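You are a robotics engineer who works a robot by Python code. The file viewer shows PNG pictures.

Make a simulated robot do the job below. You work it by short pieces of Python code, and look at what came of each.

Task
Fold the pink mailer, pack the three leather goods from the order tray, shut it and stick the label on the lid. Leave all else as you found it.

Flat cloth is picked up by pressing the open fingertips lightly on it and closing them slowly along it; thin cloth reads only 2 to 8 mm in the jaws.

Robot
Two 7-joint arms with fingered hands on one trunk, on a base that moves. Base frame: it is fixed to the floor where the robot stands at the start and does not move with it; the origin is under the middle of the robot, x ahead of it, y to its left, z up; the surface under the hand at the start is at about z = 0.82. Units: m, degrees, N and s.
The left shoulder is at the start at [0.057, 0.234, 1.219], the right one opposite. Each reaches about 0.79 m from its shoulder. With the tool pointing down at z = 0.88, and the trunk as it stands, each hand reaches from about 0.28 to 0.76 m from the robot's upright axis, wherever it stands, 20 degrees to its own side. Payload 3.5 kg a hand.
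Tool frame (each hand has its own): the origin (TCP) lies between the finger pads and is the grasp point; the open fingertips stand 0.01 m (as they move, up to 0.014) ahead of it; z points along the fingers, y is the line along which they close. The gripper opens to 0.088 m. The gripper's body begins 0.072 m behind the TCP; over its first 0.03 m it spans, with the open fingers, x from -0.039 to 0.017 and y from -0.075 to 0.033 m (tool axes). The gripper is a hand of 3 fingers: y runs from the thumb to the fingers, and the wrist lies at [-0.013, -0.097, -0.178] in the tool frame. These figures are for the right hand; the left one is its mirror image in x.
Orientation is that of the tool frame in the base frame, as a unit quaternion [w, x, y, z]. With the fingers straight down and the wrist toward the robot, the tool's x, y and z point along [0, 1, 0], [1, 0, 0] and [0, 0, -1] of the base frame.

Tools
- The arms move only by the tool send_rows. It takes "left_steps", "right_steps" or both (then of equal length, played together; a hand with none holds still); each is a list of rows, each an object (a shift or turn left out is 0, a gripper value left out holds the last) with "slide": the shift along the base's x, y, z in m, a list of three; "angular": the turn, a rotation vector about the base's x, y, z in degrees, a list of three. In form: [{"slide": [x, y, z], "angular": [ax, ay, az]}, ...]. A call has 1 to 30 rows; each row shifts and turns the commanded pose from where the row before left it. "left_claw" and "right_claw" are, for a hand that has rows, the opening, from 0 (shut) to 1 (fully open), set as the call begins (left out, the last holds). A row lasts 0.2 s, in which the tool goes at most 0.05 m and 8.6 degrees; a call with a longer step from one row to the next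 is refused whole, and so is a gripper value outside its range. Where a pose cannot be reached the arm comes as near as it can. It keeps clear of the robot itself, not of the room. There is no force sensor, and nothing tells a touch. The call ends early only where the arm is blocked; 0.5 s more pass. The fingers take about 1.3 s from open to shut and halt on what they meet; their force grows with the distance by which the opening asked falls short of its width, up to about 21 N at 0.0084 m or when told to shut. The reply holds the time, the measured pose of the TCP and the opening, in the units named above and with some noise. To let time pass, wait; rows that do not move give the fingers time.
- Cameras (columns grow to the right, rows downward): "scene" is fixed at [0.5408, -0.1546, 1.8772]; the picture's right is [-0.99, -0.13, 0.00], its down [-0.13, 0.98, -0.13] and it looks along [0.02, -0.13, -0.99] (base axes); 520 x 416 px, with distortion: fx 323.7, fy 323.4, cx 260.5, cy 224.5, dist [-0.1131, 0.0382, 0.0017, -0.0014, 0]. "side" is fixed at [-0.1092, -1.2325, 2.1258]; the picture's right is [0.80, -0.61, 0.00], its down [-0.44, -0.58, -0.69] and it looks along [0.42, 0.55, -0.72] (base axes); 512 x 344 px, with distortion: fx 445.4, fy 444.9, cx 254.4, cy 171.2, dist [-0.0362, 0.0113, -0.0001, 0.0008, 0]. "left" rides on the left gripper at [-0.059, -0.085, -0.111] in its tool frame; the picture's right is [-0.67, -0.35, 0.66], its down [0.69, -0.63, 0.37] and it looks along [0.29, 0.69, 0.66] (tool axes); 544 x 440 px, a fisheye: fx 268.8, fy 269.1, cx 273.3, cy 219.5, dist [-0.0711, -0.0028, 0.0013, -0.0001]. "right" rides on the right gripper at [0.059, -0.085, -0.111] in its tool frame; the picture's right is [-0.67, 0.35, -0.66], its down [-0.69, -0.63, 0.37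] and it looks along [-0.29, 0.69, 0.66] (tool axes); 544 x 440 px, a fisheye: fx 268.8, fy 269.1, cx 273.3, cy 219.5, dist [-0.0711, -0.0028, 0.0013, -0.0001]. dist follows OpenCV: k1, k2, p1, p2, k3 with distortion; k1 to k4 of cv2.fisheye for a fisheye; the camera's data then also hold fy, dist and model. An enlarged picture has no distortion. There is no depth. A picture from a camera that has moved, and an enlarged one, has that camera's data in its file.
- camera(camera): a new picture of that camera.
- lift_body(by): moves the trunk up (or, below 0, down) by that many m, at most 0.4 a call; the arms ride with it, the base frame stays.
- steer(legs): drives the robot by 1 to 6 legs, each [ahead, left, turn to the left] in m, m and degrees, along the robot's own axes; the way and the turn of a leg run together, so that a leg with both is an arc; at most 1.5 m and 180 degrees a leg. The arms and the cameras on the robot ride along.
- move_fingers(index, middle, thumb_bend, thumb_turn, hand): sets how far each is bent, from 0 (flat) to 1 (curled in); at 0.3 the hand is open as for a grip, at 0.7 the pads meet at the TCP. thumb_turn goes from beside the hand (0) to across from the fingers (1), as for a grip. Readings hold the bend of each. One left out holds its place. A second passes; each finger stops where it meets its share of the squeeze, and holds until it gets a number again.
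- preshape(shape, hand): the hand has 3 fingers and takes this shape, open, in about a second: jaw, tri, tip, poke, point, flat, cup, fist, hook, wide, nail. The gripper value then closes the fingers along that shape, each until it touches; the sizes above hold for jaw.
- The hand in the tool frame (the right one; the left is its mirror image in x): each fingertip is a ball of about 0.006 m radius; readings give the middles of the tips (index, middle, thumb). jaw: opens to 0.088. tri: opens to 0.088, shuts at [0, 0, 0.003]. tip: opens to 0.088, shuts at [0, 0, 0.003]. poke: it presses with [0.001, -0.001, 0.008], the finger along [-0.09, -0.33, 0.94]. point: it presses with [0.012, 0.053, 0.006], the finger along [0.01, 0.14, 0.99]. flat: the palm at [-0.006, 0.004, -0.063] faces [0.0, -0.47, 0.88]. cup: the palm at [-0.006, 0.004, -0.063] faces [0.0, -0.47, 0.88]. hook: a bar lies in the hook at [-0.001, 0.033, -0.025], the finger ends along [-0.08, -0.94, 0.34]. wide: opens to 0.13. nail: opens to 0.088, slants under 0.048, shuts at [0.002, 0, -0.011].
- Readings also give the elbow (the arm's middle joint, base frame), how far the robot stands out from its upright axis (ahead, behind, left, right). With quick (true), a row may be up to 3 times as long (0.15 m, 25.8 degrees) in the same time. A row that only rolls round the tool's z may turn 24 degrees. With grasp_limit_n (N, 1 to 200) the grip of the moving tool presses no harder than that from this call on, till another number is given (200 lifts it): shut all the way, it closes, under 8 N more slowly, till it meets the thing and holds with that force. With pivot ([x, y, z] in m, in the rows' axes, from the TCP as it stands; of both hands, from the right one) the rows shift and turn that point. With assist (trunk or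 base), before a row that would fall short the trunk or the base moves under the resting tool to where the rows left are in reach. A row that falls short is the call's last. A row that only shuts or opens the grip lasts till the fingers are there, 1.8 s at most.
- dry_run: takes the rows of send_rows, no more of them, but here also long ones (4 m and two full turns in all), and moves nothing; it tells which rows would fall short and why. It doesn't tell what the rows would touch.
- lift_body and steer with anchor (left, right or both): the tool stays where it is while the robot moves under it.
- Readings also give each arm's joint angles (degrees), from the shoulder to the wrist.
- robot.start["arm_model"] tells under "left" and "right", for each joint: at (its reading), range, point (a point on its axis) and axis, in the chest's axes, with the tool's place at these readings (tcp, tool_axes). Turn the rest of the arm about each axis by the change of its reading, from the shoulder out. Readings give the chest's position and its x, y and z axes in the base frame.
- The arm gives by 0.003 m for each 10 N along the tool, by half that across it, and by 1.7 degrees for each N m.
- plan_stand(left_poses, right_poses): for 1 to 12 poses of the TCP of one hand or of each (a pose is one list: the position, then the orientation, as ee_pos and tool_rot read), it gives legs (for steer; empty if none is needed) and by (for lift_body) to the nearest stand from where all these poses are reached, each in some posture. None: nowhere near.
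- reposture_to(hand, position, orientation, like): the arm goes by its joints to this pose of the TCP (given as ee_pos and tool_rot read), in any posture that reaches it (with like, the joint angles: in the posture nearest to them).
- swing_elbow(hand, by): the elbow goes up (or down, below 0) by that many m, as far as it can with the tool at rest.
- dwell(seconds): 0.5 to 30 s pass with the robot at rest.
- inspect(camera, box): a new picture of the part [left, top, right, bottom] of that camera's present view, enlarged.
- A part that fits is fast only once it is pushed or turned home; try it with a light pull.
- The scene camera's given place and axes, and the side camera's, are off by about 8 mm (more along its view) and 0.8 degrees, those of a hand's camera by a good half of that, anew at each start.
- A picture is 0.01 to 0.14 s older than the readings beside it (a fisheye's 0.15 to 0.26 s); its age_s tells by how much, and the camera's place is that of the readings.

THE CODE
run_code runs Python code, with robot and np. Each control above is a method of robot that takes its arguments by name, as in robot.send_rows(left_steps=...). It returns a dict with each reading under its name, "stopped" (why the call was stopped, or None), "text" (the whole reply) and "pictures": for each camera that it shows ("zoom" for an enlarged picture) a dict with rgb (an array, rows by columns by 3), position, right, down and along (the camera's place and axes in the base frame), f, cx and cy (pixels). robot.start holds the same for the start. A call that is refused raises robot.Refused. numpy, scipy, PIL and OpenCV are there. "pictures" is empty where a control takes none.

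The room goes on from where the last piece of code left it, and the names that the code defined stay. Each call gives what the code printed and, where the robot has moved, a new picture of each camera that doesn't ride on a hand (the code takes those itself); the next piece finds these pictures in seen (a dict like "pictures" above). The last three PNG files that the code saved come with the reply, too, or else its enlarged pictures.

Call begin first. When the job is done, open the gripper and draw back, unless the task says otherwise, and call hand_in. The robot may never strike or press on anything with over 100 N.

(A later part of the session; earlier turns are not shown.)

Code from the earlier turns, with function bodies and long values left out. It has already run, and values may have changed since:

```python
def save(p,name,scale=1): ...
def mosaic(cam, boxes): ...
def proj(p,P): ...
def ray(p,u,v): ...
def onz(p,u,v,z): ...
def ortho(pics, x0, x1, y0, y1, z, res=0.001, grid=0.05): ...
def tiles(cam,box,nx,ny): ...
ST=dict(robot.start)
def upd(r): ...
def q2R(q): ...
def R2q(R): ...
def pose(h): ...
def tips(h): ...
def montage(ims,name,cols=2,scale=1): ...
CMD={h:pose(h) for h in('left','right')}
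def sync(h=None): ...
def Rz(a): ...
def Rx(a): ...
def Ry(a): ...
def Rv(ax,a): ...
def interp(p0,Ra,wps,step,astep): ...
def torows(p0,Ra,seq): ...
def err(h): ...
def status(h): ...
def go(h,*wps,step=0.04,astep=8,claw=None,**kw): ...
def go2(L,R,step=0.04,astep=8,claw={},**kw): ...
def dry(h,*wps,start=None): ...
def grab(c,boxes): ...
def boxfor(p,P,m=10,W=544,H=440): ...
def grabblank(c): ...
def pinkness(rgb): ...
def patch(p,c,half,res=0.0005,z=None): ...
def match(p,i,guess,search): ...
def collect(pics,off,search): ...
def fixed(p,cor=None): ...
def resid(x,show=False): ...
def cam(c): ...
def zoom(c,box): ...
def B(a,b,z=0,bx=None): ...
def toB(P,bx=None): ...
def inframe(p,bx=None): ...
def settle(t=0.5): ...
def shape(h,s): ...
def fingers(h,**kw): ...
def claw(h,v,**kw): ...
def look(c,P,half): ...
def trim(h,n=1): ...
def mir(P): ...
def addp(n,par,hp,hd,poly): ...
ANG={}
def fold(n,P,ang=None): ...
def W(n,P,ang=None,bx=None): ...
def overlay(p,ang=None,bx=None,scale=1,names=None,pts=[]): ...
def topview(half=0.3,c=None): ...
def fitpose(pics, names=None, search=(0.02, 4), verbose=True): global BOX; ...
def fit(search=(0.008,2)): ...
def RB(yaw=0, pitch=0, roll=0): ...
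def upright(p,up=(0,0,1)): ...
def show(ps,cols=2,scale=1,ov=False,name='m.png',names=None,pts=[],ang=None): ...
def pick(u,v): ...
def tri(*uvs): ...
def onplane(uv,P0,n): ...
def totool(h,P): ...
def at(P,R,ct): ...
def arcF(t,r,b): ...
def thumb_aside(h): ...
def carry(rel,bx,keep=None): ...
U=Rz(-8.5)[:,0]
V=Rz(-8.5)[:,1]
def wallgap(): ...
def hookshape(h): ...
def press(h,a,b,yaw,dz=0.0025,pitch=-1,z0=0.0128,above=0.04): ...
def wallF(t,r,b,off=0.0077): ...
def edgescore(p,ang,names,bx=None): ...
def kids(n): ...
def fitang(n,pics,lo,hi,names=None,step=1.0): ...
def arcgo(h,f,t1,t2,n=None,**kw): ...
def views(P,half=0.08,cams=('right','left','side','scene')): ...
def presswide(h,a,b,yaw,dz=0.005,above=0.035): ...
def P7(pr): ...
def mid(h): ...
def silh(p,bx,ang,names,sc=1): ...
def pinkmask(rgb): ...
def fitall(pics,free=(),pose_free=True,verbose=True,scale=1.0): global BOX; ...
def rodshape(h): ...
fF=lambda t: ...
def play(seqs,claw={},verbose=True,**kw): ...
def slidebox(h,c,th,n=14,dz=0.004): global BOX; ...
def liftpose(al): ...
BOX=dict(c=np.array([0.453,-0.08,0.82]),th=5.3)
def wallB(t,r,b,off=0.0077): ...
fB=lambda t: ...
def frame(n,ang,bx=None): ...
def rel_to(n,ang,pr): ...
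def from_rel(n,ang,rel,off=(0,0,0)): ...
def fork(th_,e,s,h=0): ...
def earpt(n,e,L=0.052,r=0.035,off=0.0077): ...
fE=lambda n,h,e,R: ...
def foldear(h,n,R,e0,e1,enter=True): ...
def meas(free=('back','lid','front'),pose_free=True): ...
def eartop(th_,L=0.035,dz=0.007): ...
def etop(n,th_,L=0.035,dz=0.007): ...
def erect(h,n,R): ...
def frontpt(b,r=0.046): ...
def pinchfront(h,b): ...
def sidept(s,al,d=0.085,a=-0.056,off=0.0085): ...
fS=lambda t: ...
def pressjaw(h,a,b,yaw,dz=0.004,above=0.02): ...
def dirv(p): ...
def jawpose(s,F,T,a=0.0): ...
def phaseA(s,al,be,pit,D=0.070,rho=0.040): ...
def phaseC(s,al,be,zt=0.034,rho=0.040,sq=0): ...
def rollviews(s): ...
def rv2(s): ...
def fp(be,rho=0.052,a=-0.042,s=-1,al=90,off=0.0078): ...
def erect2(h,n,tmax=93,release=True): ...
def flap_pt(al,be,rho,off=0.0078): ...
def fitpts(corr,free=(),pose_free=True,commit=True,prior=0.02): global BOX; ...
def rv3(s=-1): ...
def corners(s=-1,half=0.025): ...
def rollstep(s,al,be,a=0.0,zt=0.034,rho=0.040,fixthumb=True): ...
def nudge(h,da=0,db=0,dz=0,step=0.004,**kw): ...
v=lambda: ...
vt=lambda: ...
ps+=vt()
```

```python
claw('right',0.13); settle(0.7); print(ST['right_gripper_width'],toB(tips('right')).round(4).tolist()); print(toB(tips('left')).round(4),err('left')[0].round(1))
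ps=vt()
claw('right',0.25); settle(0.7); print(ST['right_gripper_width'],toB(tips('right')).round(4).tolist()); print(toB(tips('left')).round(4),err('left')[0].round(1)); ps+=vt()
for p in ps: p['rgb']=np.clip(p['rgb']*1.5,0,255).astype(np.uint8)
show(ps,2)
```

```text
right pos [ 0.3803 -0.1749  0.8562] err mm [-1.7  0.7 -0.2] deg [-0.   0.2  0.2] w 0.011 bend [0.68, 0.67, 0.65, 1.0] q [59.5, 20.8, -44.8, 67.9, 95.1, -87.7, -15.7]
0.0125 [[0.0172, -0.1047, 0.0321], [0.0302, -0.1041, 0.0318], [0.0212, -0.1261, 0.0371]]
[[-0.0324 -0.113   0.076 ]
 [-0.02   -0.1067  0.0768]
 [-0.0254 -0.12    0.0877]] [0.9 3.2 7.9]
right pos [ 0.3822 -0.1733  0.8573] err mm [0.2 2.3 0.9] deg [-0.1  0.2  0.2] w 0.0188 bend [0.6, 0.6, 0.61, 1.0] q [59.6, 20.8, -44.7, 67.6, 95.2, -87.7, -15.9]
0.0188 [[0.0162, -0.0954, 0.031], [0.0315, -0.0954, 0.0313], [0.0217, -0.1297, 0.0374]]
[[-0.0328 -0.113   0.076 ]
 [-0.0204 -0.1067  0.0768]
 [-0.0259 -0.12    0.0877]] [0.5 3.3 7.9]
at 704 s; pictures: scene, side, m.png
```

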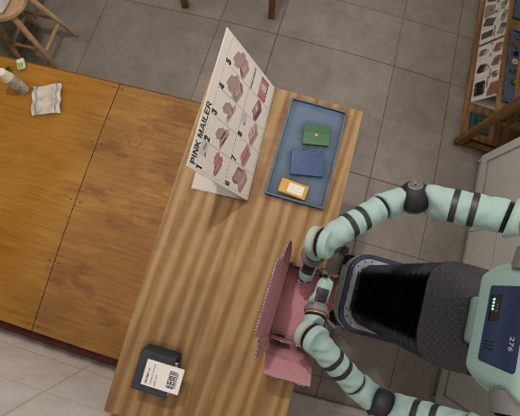

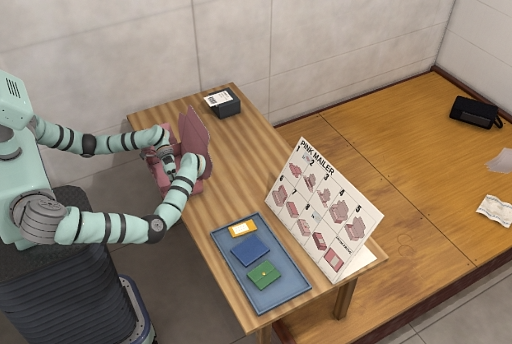

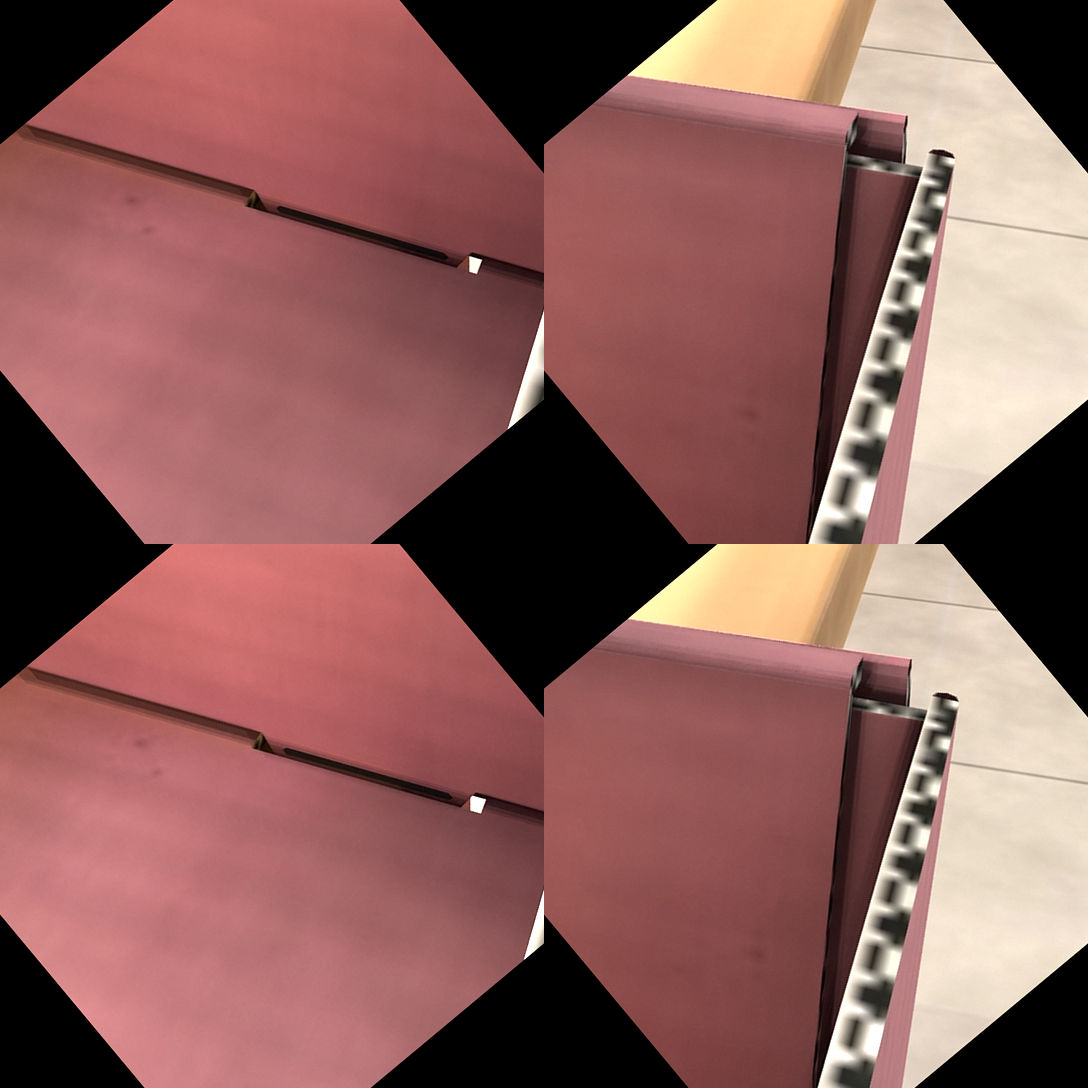

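```python
claw('right',0.36); 
nudge('left',dz=0.008,step=0.001); settle(0.5); print(toB(tips('left')).round(4),err('left')[0].round(1))
ps=vt()
nudge('left',dz=0.012,step=0.003); settle(1.0); ps+=vt()
for p in ps: p['rgb']=np.clip(p['rgb']*1.5,0,255).astype(np.uint8)
show(ps,2)
```

```text
right pos [ 0.3821 -0.1732  0.8574] err mm [0.1 2.4 1. ] deg [-0.1  0.2  0.2] w 0.0283 bend [0.56, 0.56, 0.57, 1.0] q [59.6, 20.8, -44.7, 67.6, 95.2, -87.7, -15.9]
[[-0.0339 -0.1145  0.0766]
 [-0.0196 -0.1097  0.0772]
 [-0.0267 -0.1225  0.0882]] [0.5 0.3 0.2]
at 713 s; pictures: scene, side, m.png
```

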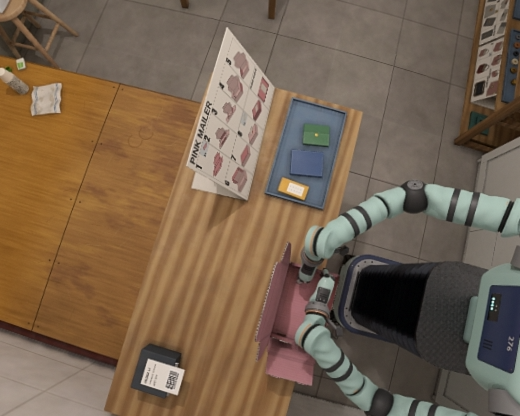

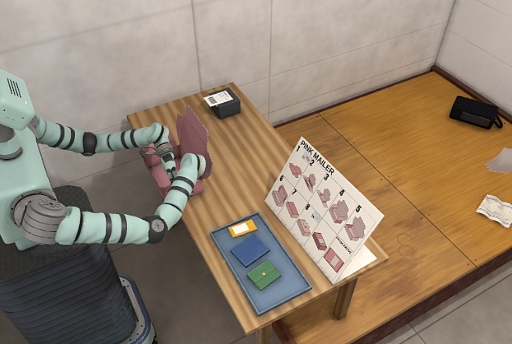

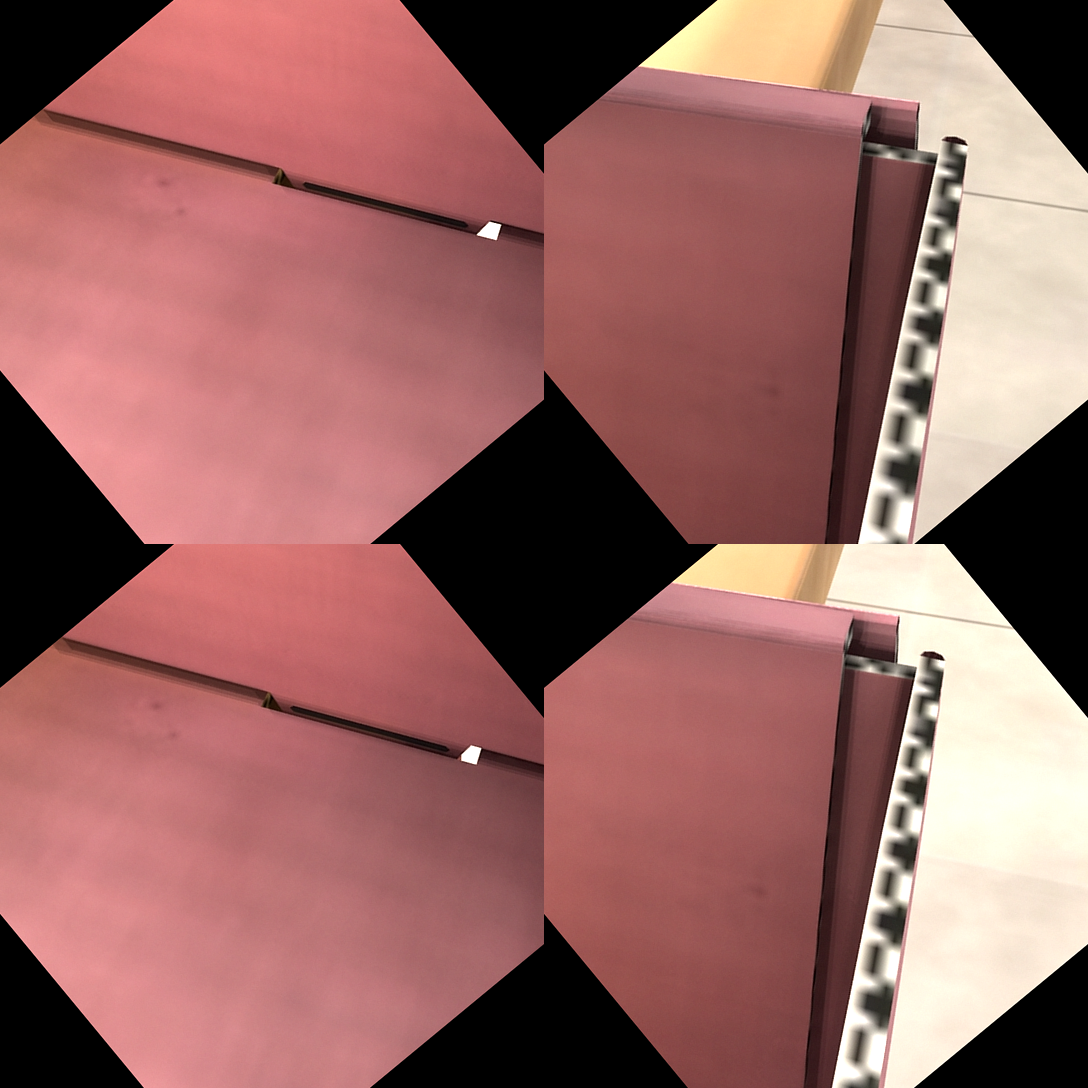

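```python
claw('right',0.55,verbose=False)
go('left',(B(-0.03,-0.04,0.13),RB(-85,20)),(B(-0.03,0.06,0.20),RB(-70,10)),step=0.03,verbose=False)
go('right',(CMD['right'][0]+[0,0,0.08],None),(B(-0.02,-0.20,0.16),RB(70,10)),step=0.03,verbose=False)
ANG.update(sideR=90,spineR=90,innerR=90,earFR=90,earBR=90,front=88,back=88)
ps=meas(('back','lid','front','sideL'))
z=look('scene',B(0,0,0.03),0.16)
show([z,ps[1]],2,name='a.png');show([z,ps[1]],2,ov=True)
```

```text
box [ 0.3791 -0.0609] -8.3 {'back': np.float64(86.1), 'lid': np.float64(-10.4), 'front': np.float64(87.1), 'sideL': np.float64(49.9)}
at 720 s; pictures: scene, side, a.png, m.png
```

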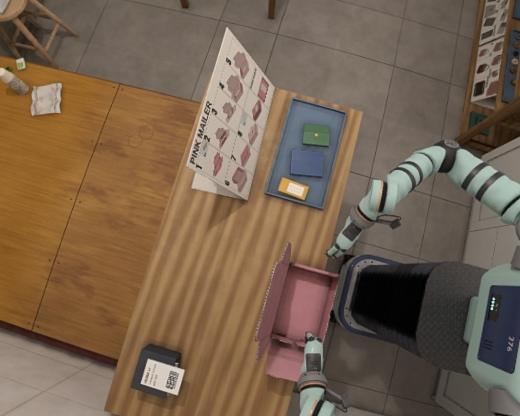

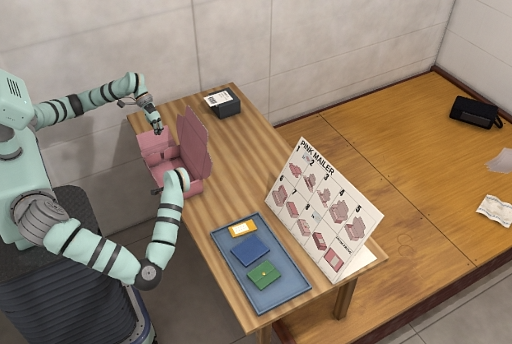

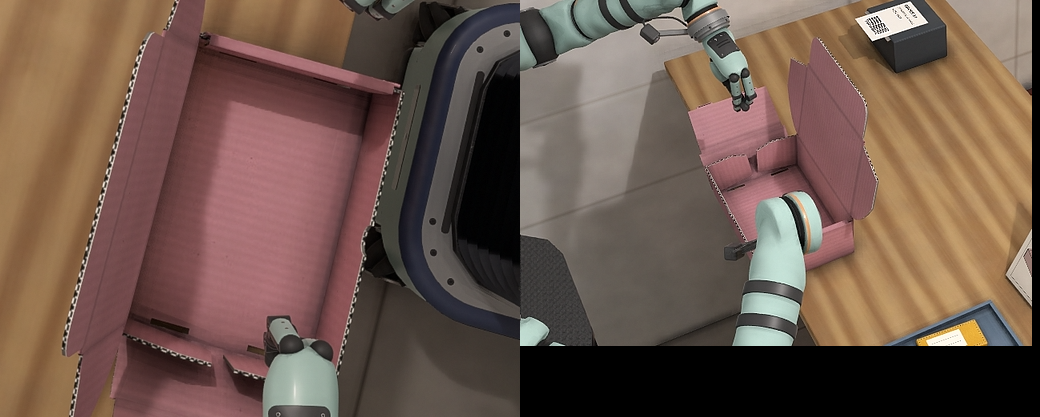

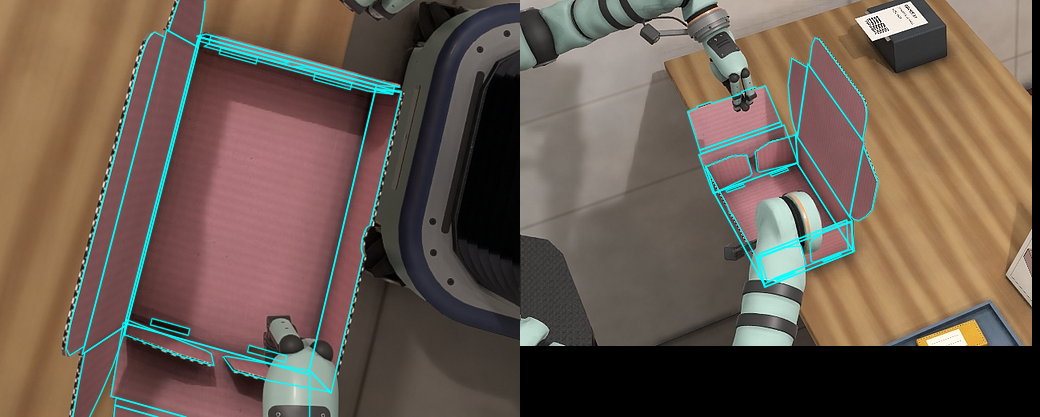

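```python
print(U,V, BOX['c']@U, BOX['c']@V)
def UV(u,v,z=0.82): return u*np.array([U[0],U[1],0])+v*np.array([V[0],V[1],0])+[0,0,z]
go('left',(B(-0.05,0.16,0.22),RB(-40,0)),verbose=False)
go('right',(B(-0.076,-0.04,0.17),RB(0)),claw=0.45,verbose=False)
pinchfront('right',-0.035); status('right')
show([upright(look('right',frontpt(-0.035),0.07)),look('side',B(-0.05,-0.03,0.05),0.15)],2)
```

```text
[ 0.98901586 -0.14780941 -0.        ] [0.14780941 0.98901586 0.        ] 0.38391582158483223 -0.0042311189514455125
right pos [ 0.3035 -0.0851  0.8721] err mm [ 3.  -0.3  2.2] deg [-0.1  0.1 -0.1] w 0.0014 bend [0.71, 0.71, 0.68, 1.0] q [58.8, 14.5, -66.2, 99.9, 57.6, -118.5, 122.5]
right pos [ 0.3035 -0.0851  0.8721] err mm [ 3.  -0.3  2.2] deg [-0.1  0.1 -0.1] w 0.0014 bend [0.71, 0.71, 0.68, 1.0] q [58.8, 14.5, -66.2, 99.9, 57.6, -118.5, 122.5]
at 729 s; pictures: scene, side, m.png
```

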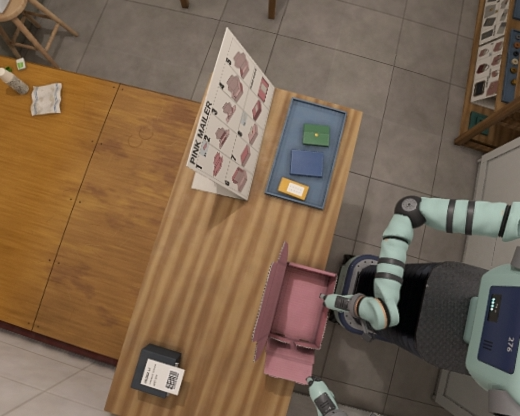

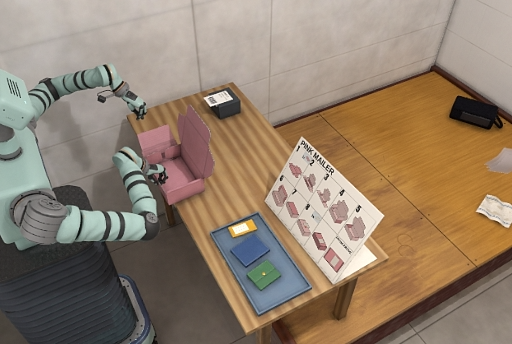

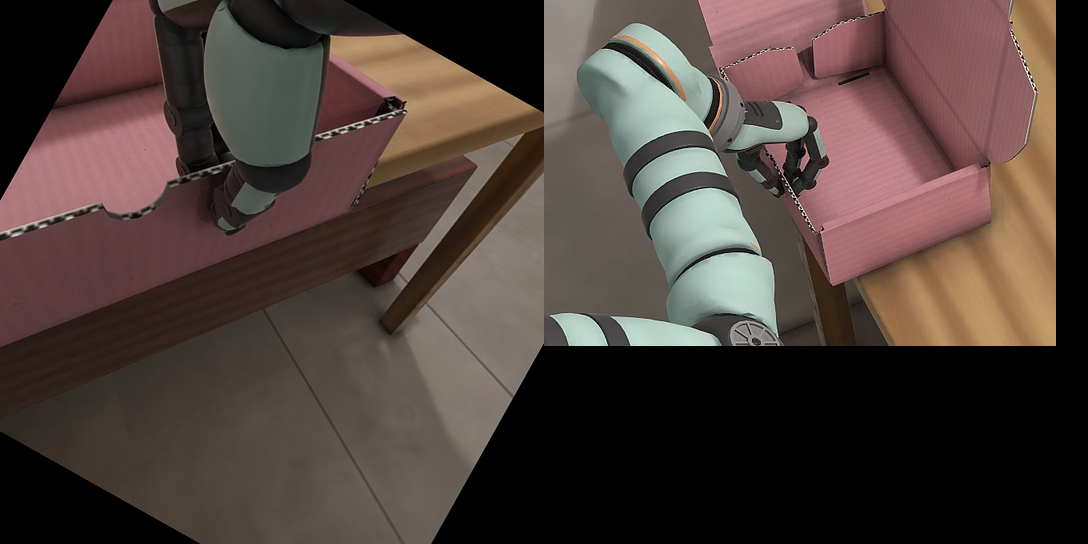

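```python
slidebox('right',UV(0.43,-0.125),-10.5,n=18,dz=0.002)
claw('right',0.45,verbose=False)
go('right',(CMD['right'][0]+[0,0,0.06],None),(B(-0.08,-0.12,0.17),RB(30,0)),step=0.03,verbose=False)
ps=meas(('back','lid','front','sideL')); print(BOX['c']@U,BOX['c']@V)
z=look('scene',B(0,0.04,0.03),0.2)
show([z,ps[1]],2,ov=True)
```

```text
right pos [ 0.3294 -0.208   0.8713] err mm [2.1 0.1 1.4] deg [-0.2 -0.1  0. ] w 0.0 bend [0.71, 0.71, 0.67, 1.0] q [55.4, 34.2, -62.6, 107.7, 56.7, -105.9, 112.0]
box [ 0.406  -0.1733] -0.0 {'back': np.float64(84.7), 'lid': np.float64(-8.5), 'front': np.float64(86.8), 'sideL': np.float64(49.3)}
0.4271639812233578 -0.11135450809807154
at 737 s; pictures: scene, side, m.png
```

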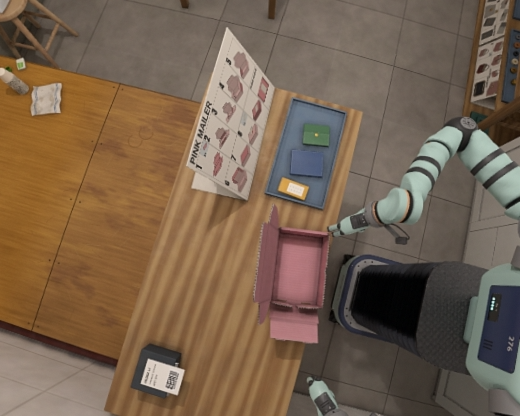

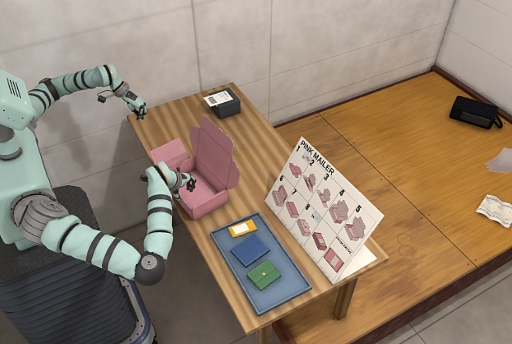

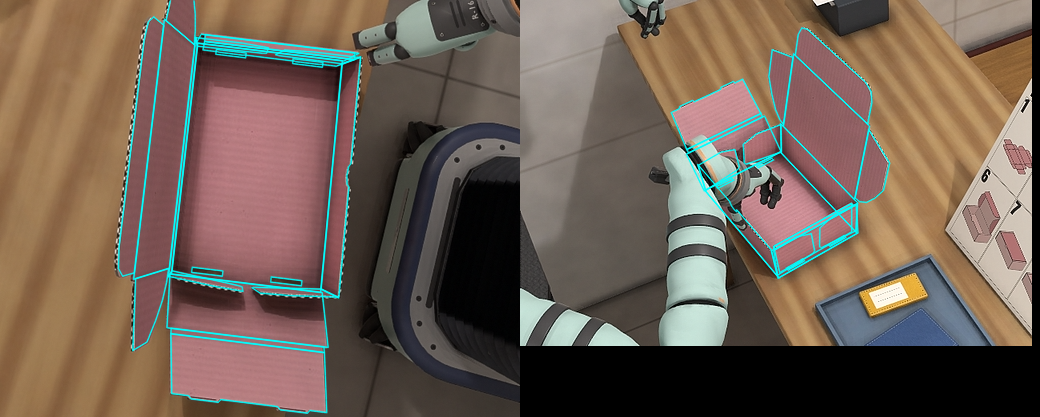

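```python
upd(robot.steer(legs=[[0.035,0,0]])); sync(); print({k:ST[k] for k in ST if 'base' in k or 'chest' in k})
def phA(s,al,be,pit=42,D=0.068,rho=0.040,a=0.02):
    F=flap_pt(al,be,rho,0.009); return jawpose(s,F,F+D*np.array([np.cos(np.radians(pit)),-np.sin(np.radians(pit))]),a)
p0,c0=phA(1,49,0)
pre=(p0[0]+Rz(BOX['th'])@[0,0.05,0.02],p0[1])
dry('left',(pre[0]+[0,0,0.08],pre[1]),pre,p0,phA(1,86,5)[0],phA(1,86,60)[0],phA(1,88,100)[0],(B(0.02,0.112,0.036),RB(-90,-12)))
dry('right',(B(0,-0.015,0.12),RB(85,22)),(B(0.01,-0.015,0.012),RB(85,22)),(B(-0.02,0.0,0.09),RB(85,28)),(B(-0.03,0.11,0.08),RB(85,28)))
print(ST['left_elbow'],wallgap(),toB(pose('left')[0]),toB(pre[0]))
```

```text
{'chest position': [-0.0976, -0.081, 1.192], 'chest axes': [[0.9842, -0.1463, -0.0993], [0.147, 0.9891, -0.0004], [0.0982, -0.0142, 0.9951]]}
[0.1562, 0.383, 1.116] 0.078 [-0.01539787  0.27166542  0.2185    ] [0.02       0.2719959  0.08283525]
at 738 s; pictures: scene, side
```

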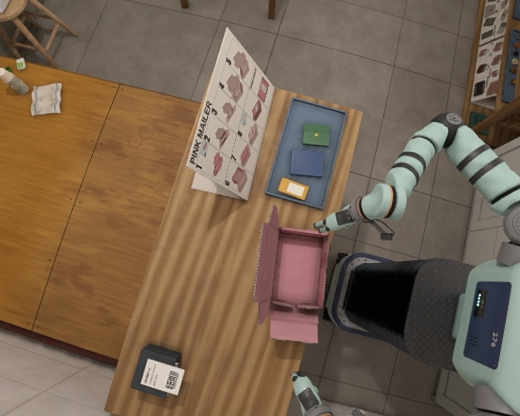

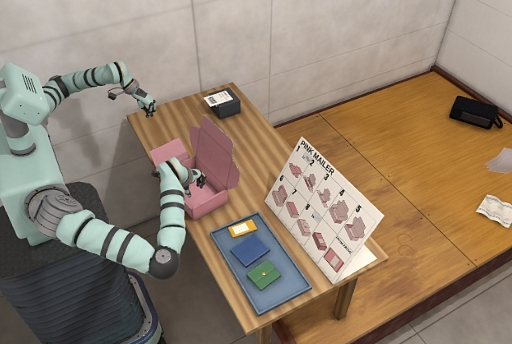

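```python
print(dry('left',(pre[0]+[0,0,0.08],pre[1]),pre,p0,phA(1,86,5)[0],phA(1,86,60)[0],phA(1,88,100)[0],(B(0.02,0.112,0.036),RB(-90,-12))))
print(dry('right',(B(0,-0.015,0.12),RB(85,22)),(B(0.01,-0.015,0.012),RB(85,22)),(B(-0.02,0.0,0.09),RB(85,28)),(B(-0.03,0.11,0.08),RB(85,28))))
am=robot.start['arm_model']['left']; print([(j['range']) for j in am['joints']] if 'joints' in am else am)
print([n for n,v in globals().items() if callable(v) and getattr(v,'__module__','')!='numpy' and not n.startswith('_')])
```

```text
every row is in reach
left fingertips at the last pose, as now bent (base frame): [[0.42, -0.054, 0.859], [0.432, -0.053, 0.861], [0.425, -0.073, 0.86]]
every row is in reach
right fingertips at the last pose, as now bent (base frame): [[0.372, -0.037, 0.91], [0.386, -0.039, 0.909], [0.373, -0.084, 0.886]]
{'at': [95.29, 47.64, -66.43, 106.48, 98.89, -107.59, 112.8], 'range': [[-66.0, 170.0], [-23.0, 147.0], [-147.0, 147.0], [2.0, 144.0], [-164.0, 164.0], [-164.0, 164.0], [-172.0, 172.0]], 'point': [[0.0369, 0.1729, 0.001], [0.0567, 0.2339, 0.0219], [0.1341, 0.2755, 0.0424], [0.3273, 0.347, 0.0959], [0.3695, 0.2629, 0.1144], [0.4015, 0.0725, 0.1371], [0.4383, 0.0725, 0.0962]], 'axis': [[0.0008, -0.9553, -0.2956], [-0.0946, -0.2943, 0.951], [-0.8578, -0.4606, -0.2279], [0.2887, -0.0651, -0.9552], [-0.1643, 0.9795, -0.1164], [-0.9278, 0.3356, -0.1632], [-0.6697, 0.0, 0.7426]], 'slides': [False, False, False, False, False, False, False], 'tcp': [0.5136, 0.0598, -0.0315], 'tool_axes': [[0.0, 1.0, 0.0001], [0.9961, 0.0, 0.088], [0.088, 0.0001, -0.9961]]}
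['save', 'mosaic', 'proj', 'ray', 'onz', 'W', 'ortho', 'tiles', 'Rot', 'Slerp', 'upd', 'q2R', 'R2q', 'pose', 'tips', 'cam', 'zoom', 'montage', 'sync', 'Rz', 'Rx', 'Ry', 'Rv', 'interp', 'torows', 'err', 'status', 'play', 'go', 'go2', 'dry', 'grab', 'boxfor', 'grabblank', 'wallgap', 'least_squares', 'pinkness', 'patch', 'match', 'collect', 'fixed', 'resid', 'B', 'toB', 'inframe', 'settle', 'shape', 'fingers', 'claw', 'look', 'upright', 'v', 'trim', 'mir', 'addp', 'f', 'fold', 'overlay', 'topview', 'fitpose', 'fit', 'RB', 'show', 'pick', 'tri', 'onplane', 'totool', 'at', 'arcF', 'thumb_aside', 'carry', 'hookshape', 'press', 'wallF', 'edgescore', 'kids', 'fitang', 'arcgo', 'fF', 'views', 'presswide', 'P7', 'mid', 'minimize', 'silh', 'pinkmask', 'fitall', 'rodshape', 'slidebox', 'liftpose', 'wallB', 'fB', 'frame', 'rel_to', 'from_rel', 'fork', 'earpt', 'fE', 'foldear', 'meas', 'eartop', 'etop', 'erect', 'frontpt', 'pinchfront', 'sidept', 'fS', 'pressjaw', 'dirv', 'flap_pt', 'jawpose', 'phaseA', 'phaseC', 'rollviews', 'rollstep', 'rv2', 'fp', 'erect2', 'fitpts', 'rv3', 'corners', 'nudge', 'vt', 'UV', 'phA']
at 738 s; pictures: scene, side
```

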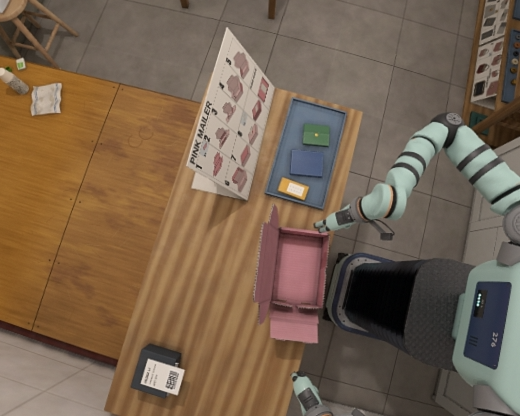

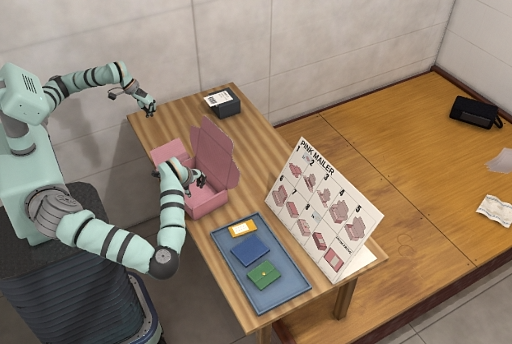

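```python
R=RB(85,22)
go('right',(B(-0.02,-0.06,0.16),RB(60,12)),(B(0.012,-0.015,0.12),R),claw=0.0,verbose=False)
go('right',(B(0.012,-0.015,0.05),R),(B(0.012,-0.015,0.02),R),step=0.025,verbose=False); trim('right'); print(toB(tips('right')).round(4))
go('right',(B(0.012,-0.015,0.0065),R),step=0.004); print(toB(tips('right')).round(4))
go('left',(B(0.0,0.27,0.20),RB(-65,20)),claw=c0,verbose=False); print(wallgap(),ST['left_elbow'])
go('left',(pre[0]+[0,0,0.08],pre[1]),verbose=False); print(wallgap(),ST['left_elbow'])
go('left',pre); print(wallgap(),ST['left_elbow'])
ps=rv3(1); ps[3]=cam('left')
show(ps,2,name='a.png'); show(ps,2,ov=True,names=['base','slotFL','slotBL','front','sideL','innerL','earFL','earBL'])
```

```text
[[ 0.0057 -0.01    0.0179]
 [ 0.0209 -0.0113  0.019 ]
 [ 0.0129 -0.0113  0.0199]]
right pos [ 0.4189 -0.1874  0.8305] err mm [0.9 0.9 4. ] deg [-0.7 -0.2  0.1] w 0.0 bend [0.71, 0.71, 0.7, 1.0] q [51.8, 20.9, -35.7, 52.8, 123.4, -79.9, -60.1]
[[ 0.0068 -0.0115  0.008 ]
 [ 0.022  -0.0127  0.0091]
 [ 0.014  -0.0128  0.01  ]]
0.097 [0.121, 0.3694, 1.0404]
0.15 [0.1505, 0.3113, 1.0061]
left pos [0.4259 0.0981 0.902 ] err mm [-0.2 -0.6 -0.8] deg [-0.3 -0.1  0.2] w 0.056 bend [0.44, 0.45, 0.45, 1.0] q [29.5, 36.8, -1.2, 65.3, 147.6, -105.0, -54.2]
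0.172 [0.1475, 0.2889, 0.9846]
at 749 s; pictures: scene, side, a.png, m.png
```

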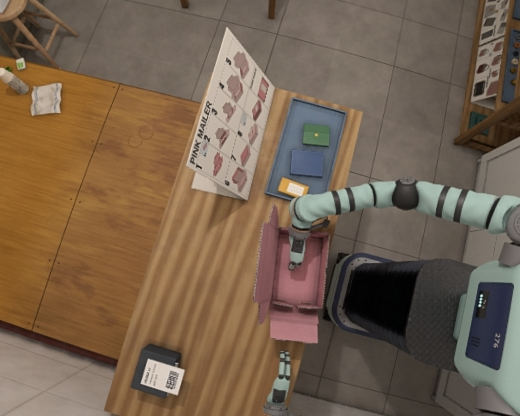

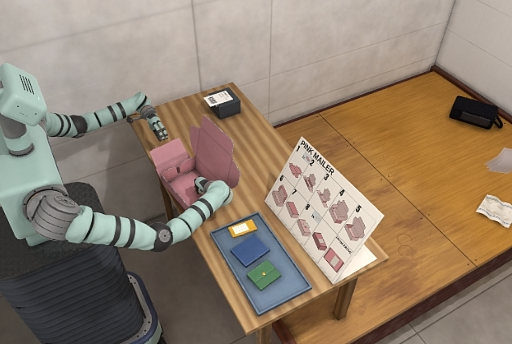

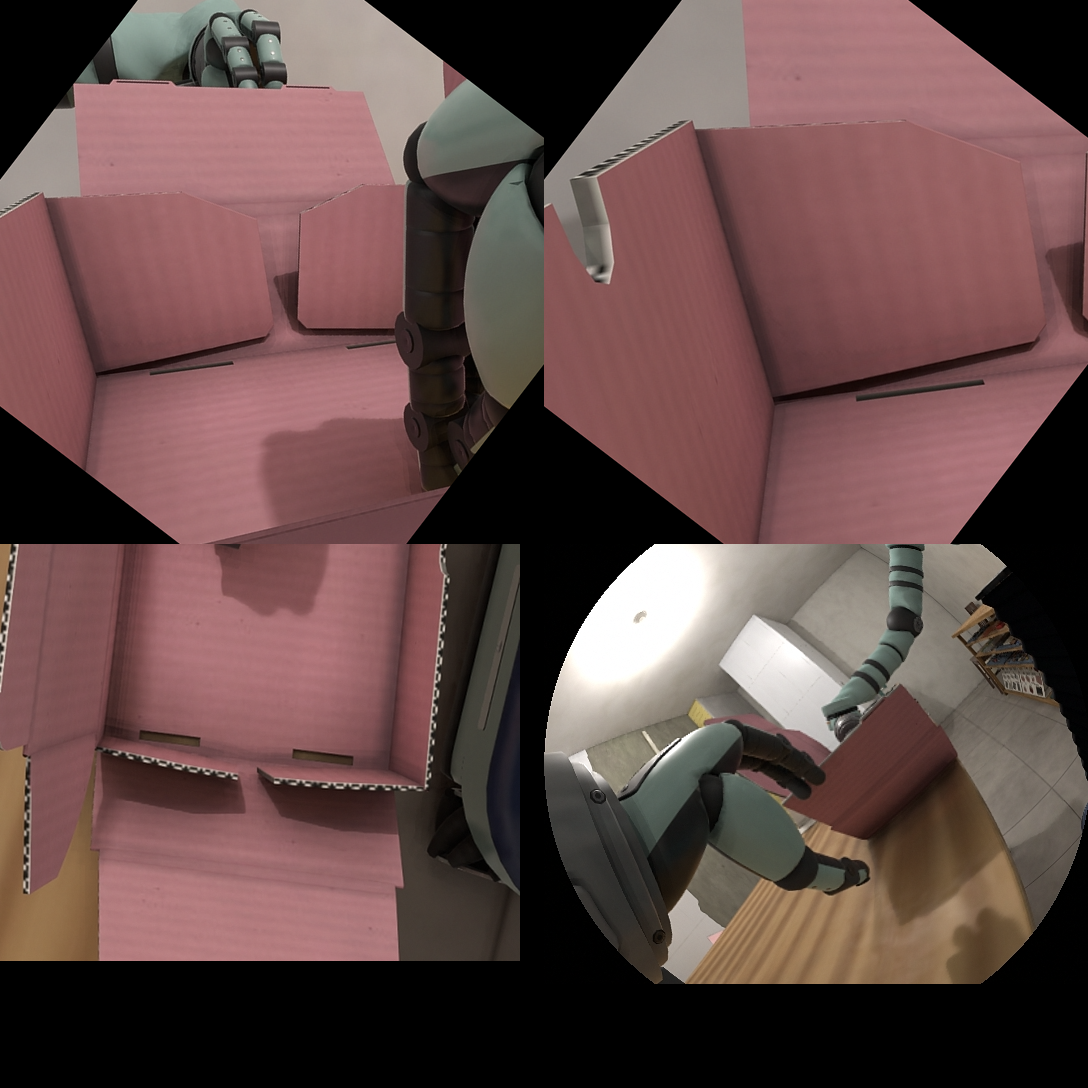

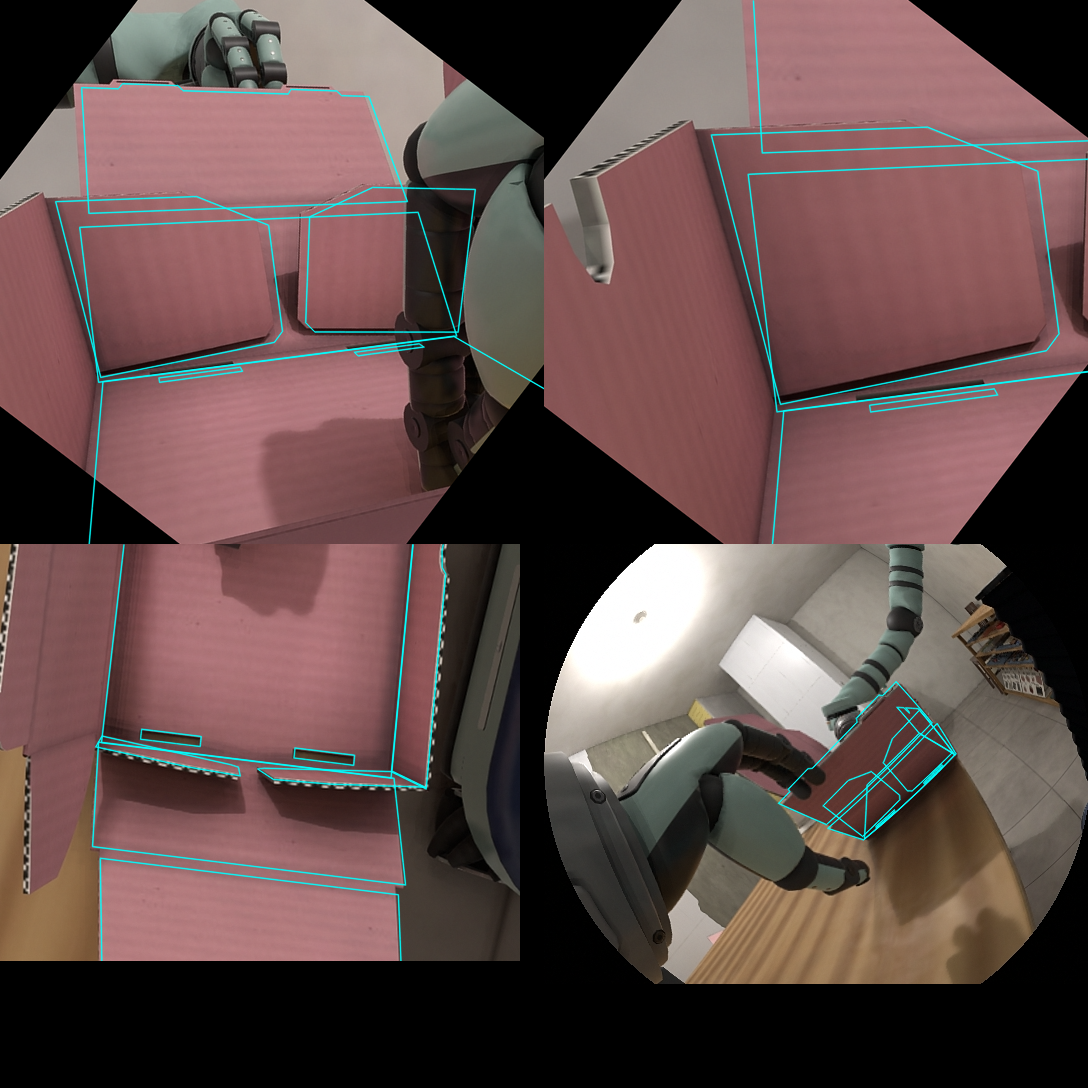

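```python
trim('left')
go('left',*[phA(1,al,be)[0] for al,be in ((49,0),(60,0),(70,0),(78,3),(84,10),(85,25),(85,40),(85,55))],step=0.012)
print(toB(tips('left')).round(4))
ps=rv3(1); ps[3]=look('side',B(0,0.11,0.06),0.12); ANG.update(sideL=85,spineL=20,innerL=35)
show(ps,2)
```

```text
left pos [ 0.4248 -0.0505  0.9111] err mm [-1.3  1.3  4. ] deg [-0.1 -0.1  0.2] w 0.0565 bend [0.45, 0.44, 0.44, 0.99] q [33.3, 24.0, -8.0, 75.1, 127.8, -86.8, -51.3]
[[0.0141 0.0954 0.1102]
 [0.0282 0.0953 0.1124]
 [0.0186 0.1466 0.0651]]
at 753 s; pictures: scene, side, m.png
```

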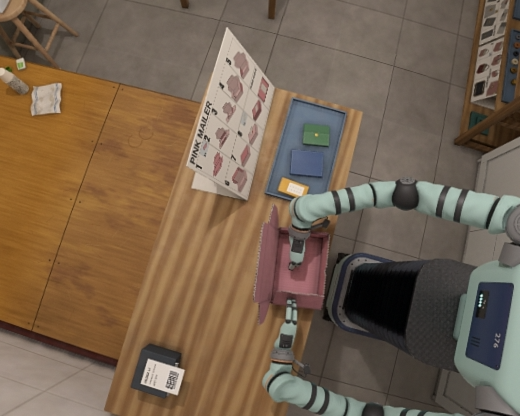

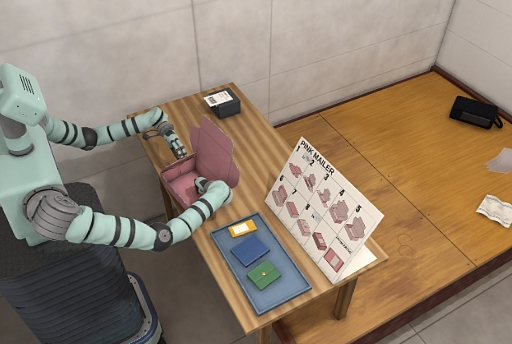

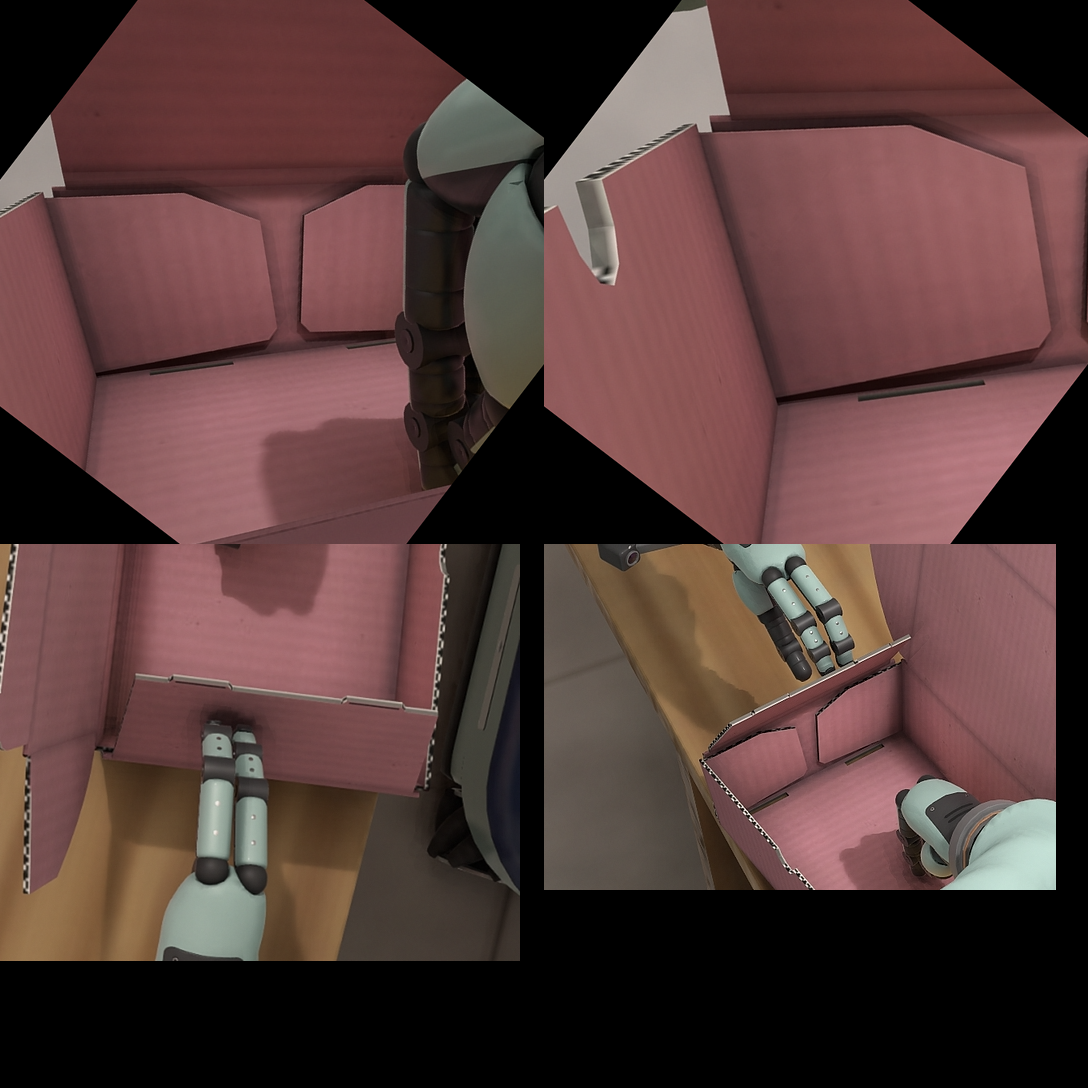

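```python
go('left',*[phA(1,al,be)[0] for al,be in ((87,65),(88,75),(89,85))],step=0.01,verbose=False); print(toB(tips('left')).round(4))
for al,be in ((89.5,98),(90,114)): rollstep(1,al,be,a=0.02)
ps=corners(1,0.05)+rv3(1)[:2]
show(ps,2)
```

```text
[[0.0128 0.0748 0.0914]
 [0.027  0.0755 0.0929]
 [0.0173 0.1268 0.0455]]
98 asked w 0.0541 w 0.0549 err [-1.7  0.6  3.6] [[0.0714, 0.0808], [0.1237, 0.0382]]
114 asked w 0.0467 w 0.0432 err [-1.4  1.   4.4] [[0.0741, 0.0683], [0.1221, 0.041]]
at 759 s; pictures: scene, side, m.png
```

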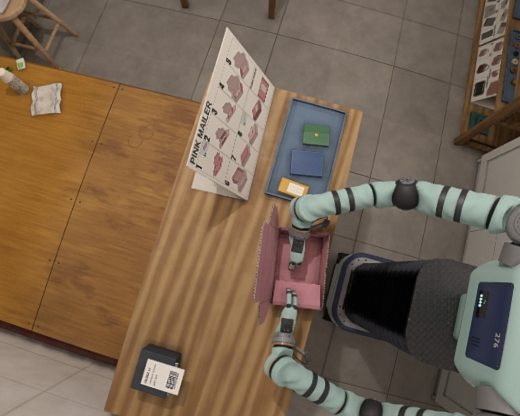

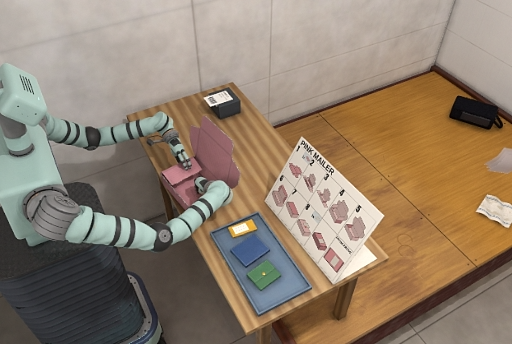

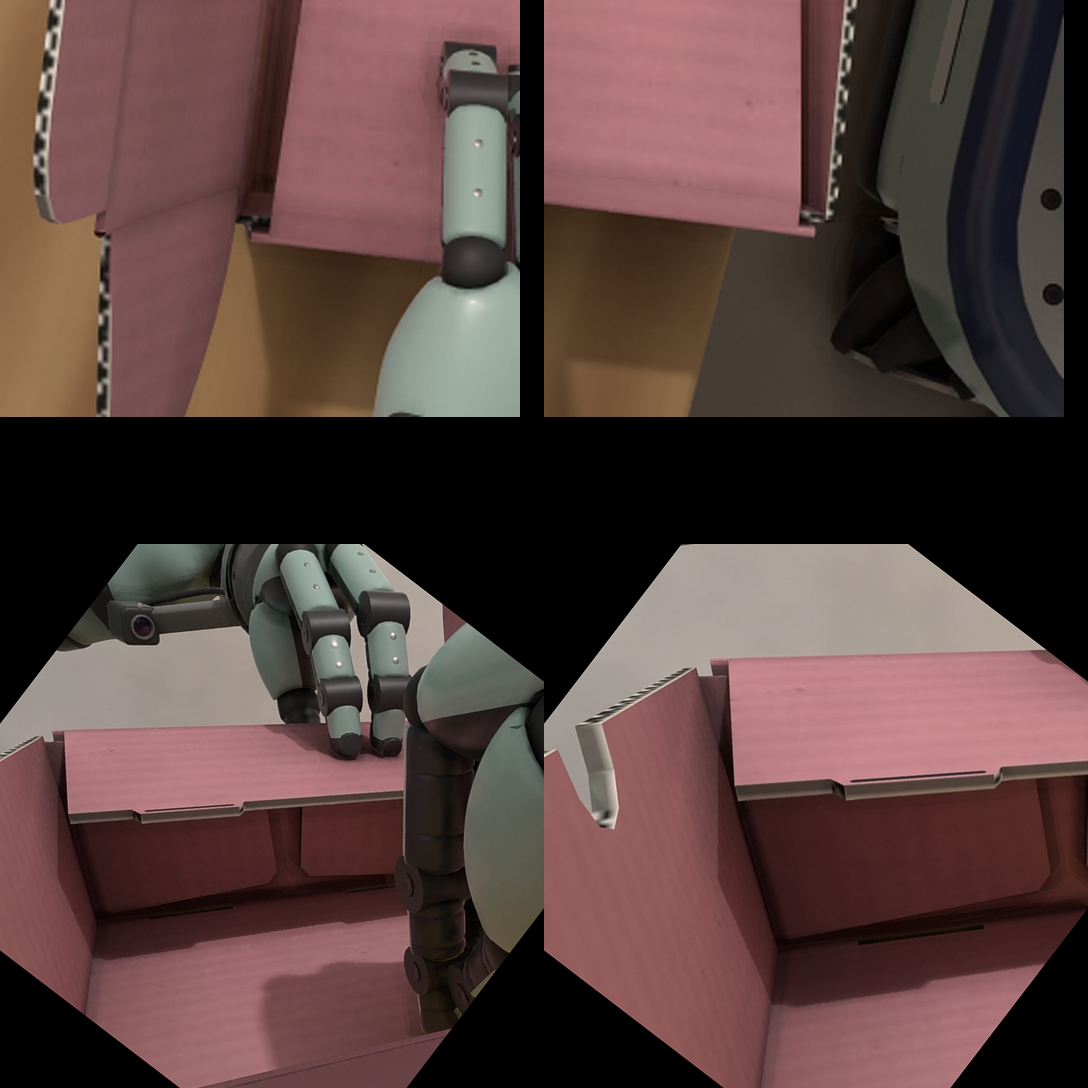

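```python
for be in (130,144,156): rollstep(1,90,be,a=0.02)
ps=corners(1,0.05)+rv3(1)[:2]
show(ps,2)
```

```text
130 asked w 0.0387 w 0.0357 err [-1.4  2.   4.4] [[0.0792, 0.0577], [0.1238, 0.0402]]
144 asked w 0.0314 w 0.0321 err [-1.9  1.3  3.8] [[0.0812, 0.0491], [0.1234, 0.0402]]
156 asked w 0.0246 w 0.0263 err [-1.4 -0.2  3.9] [[0.0881, 0.0426], [0.1217, 0.0408]]
at 764 s; pictures: scene, side, m.png
```

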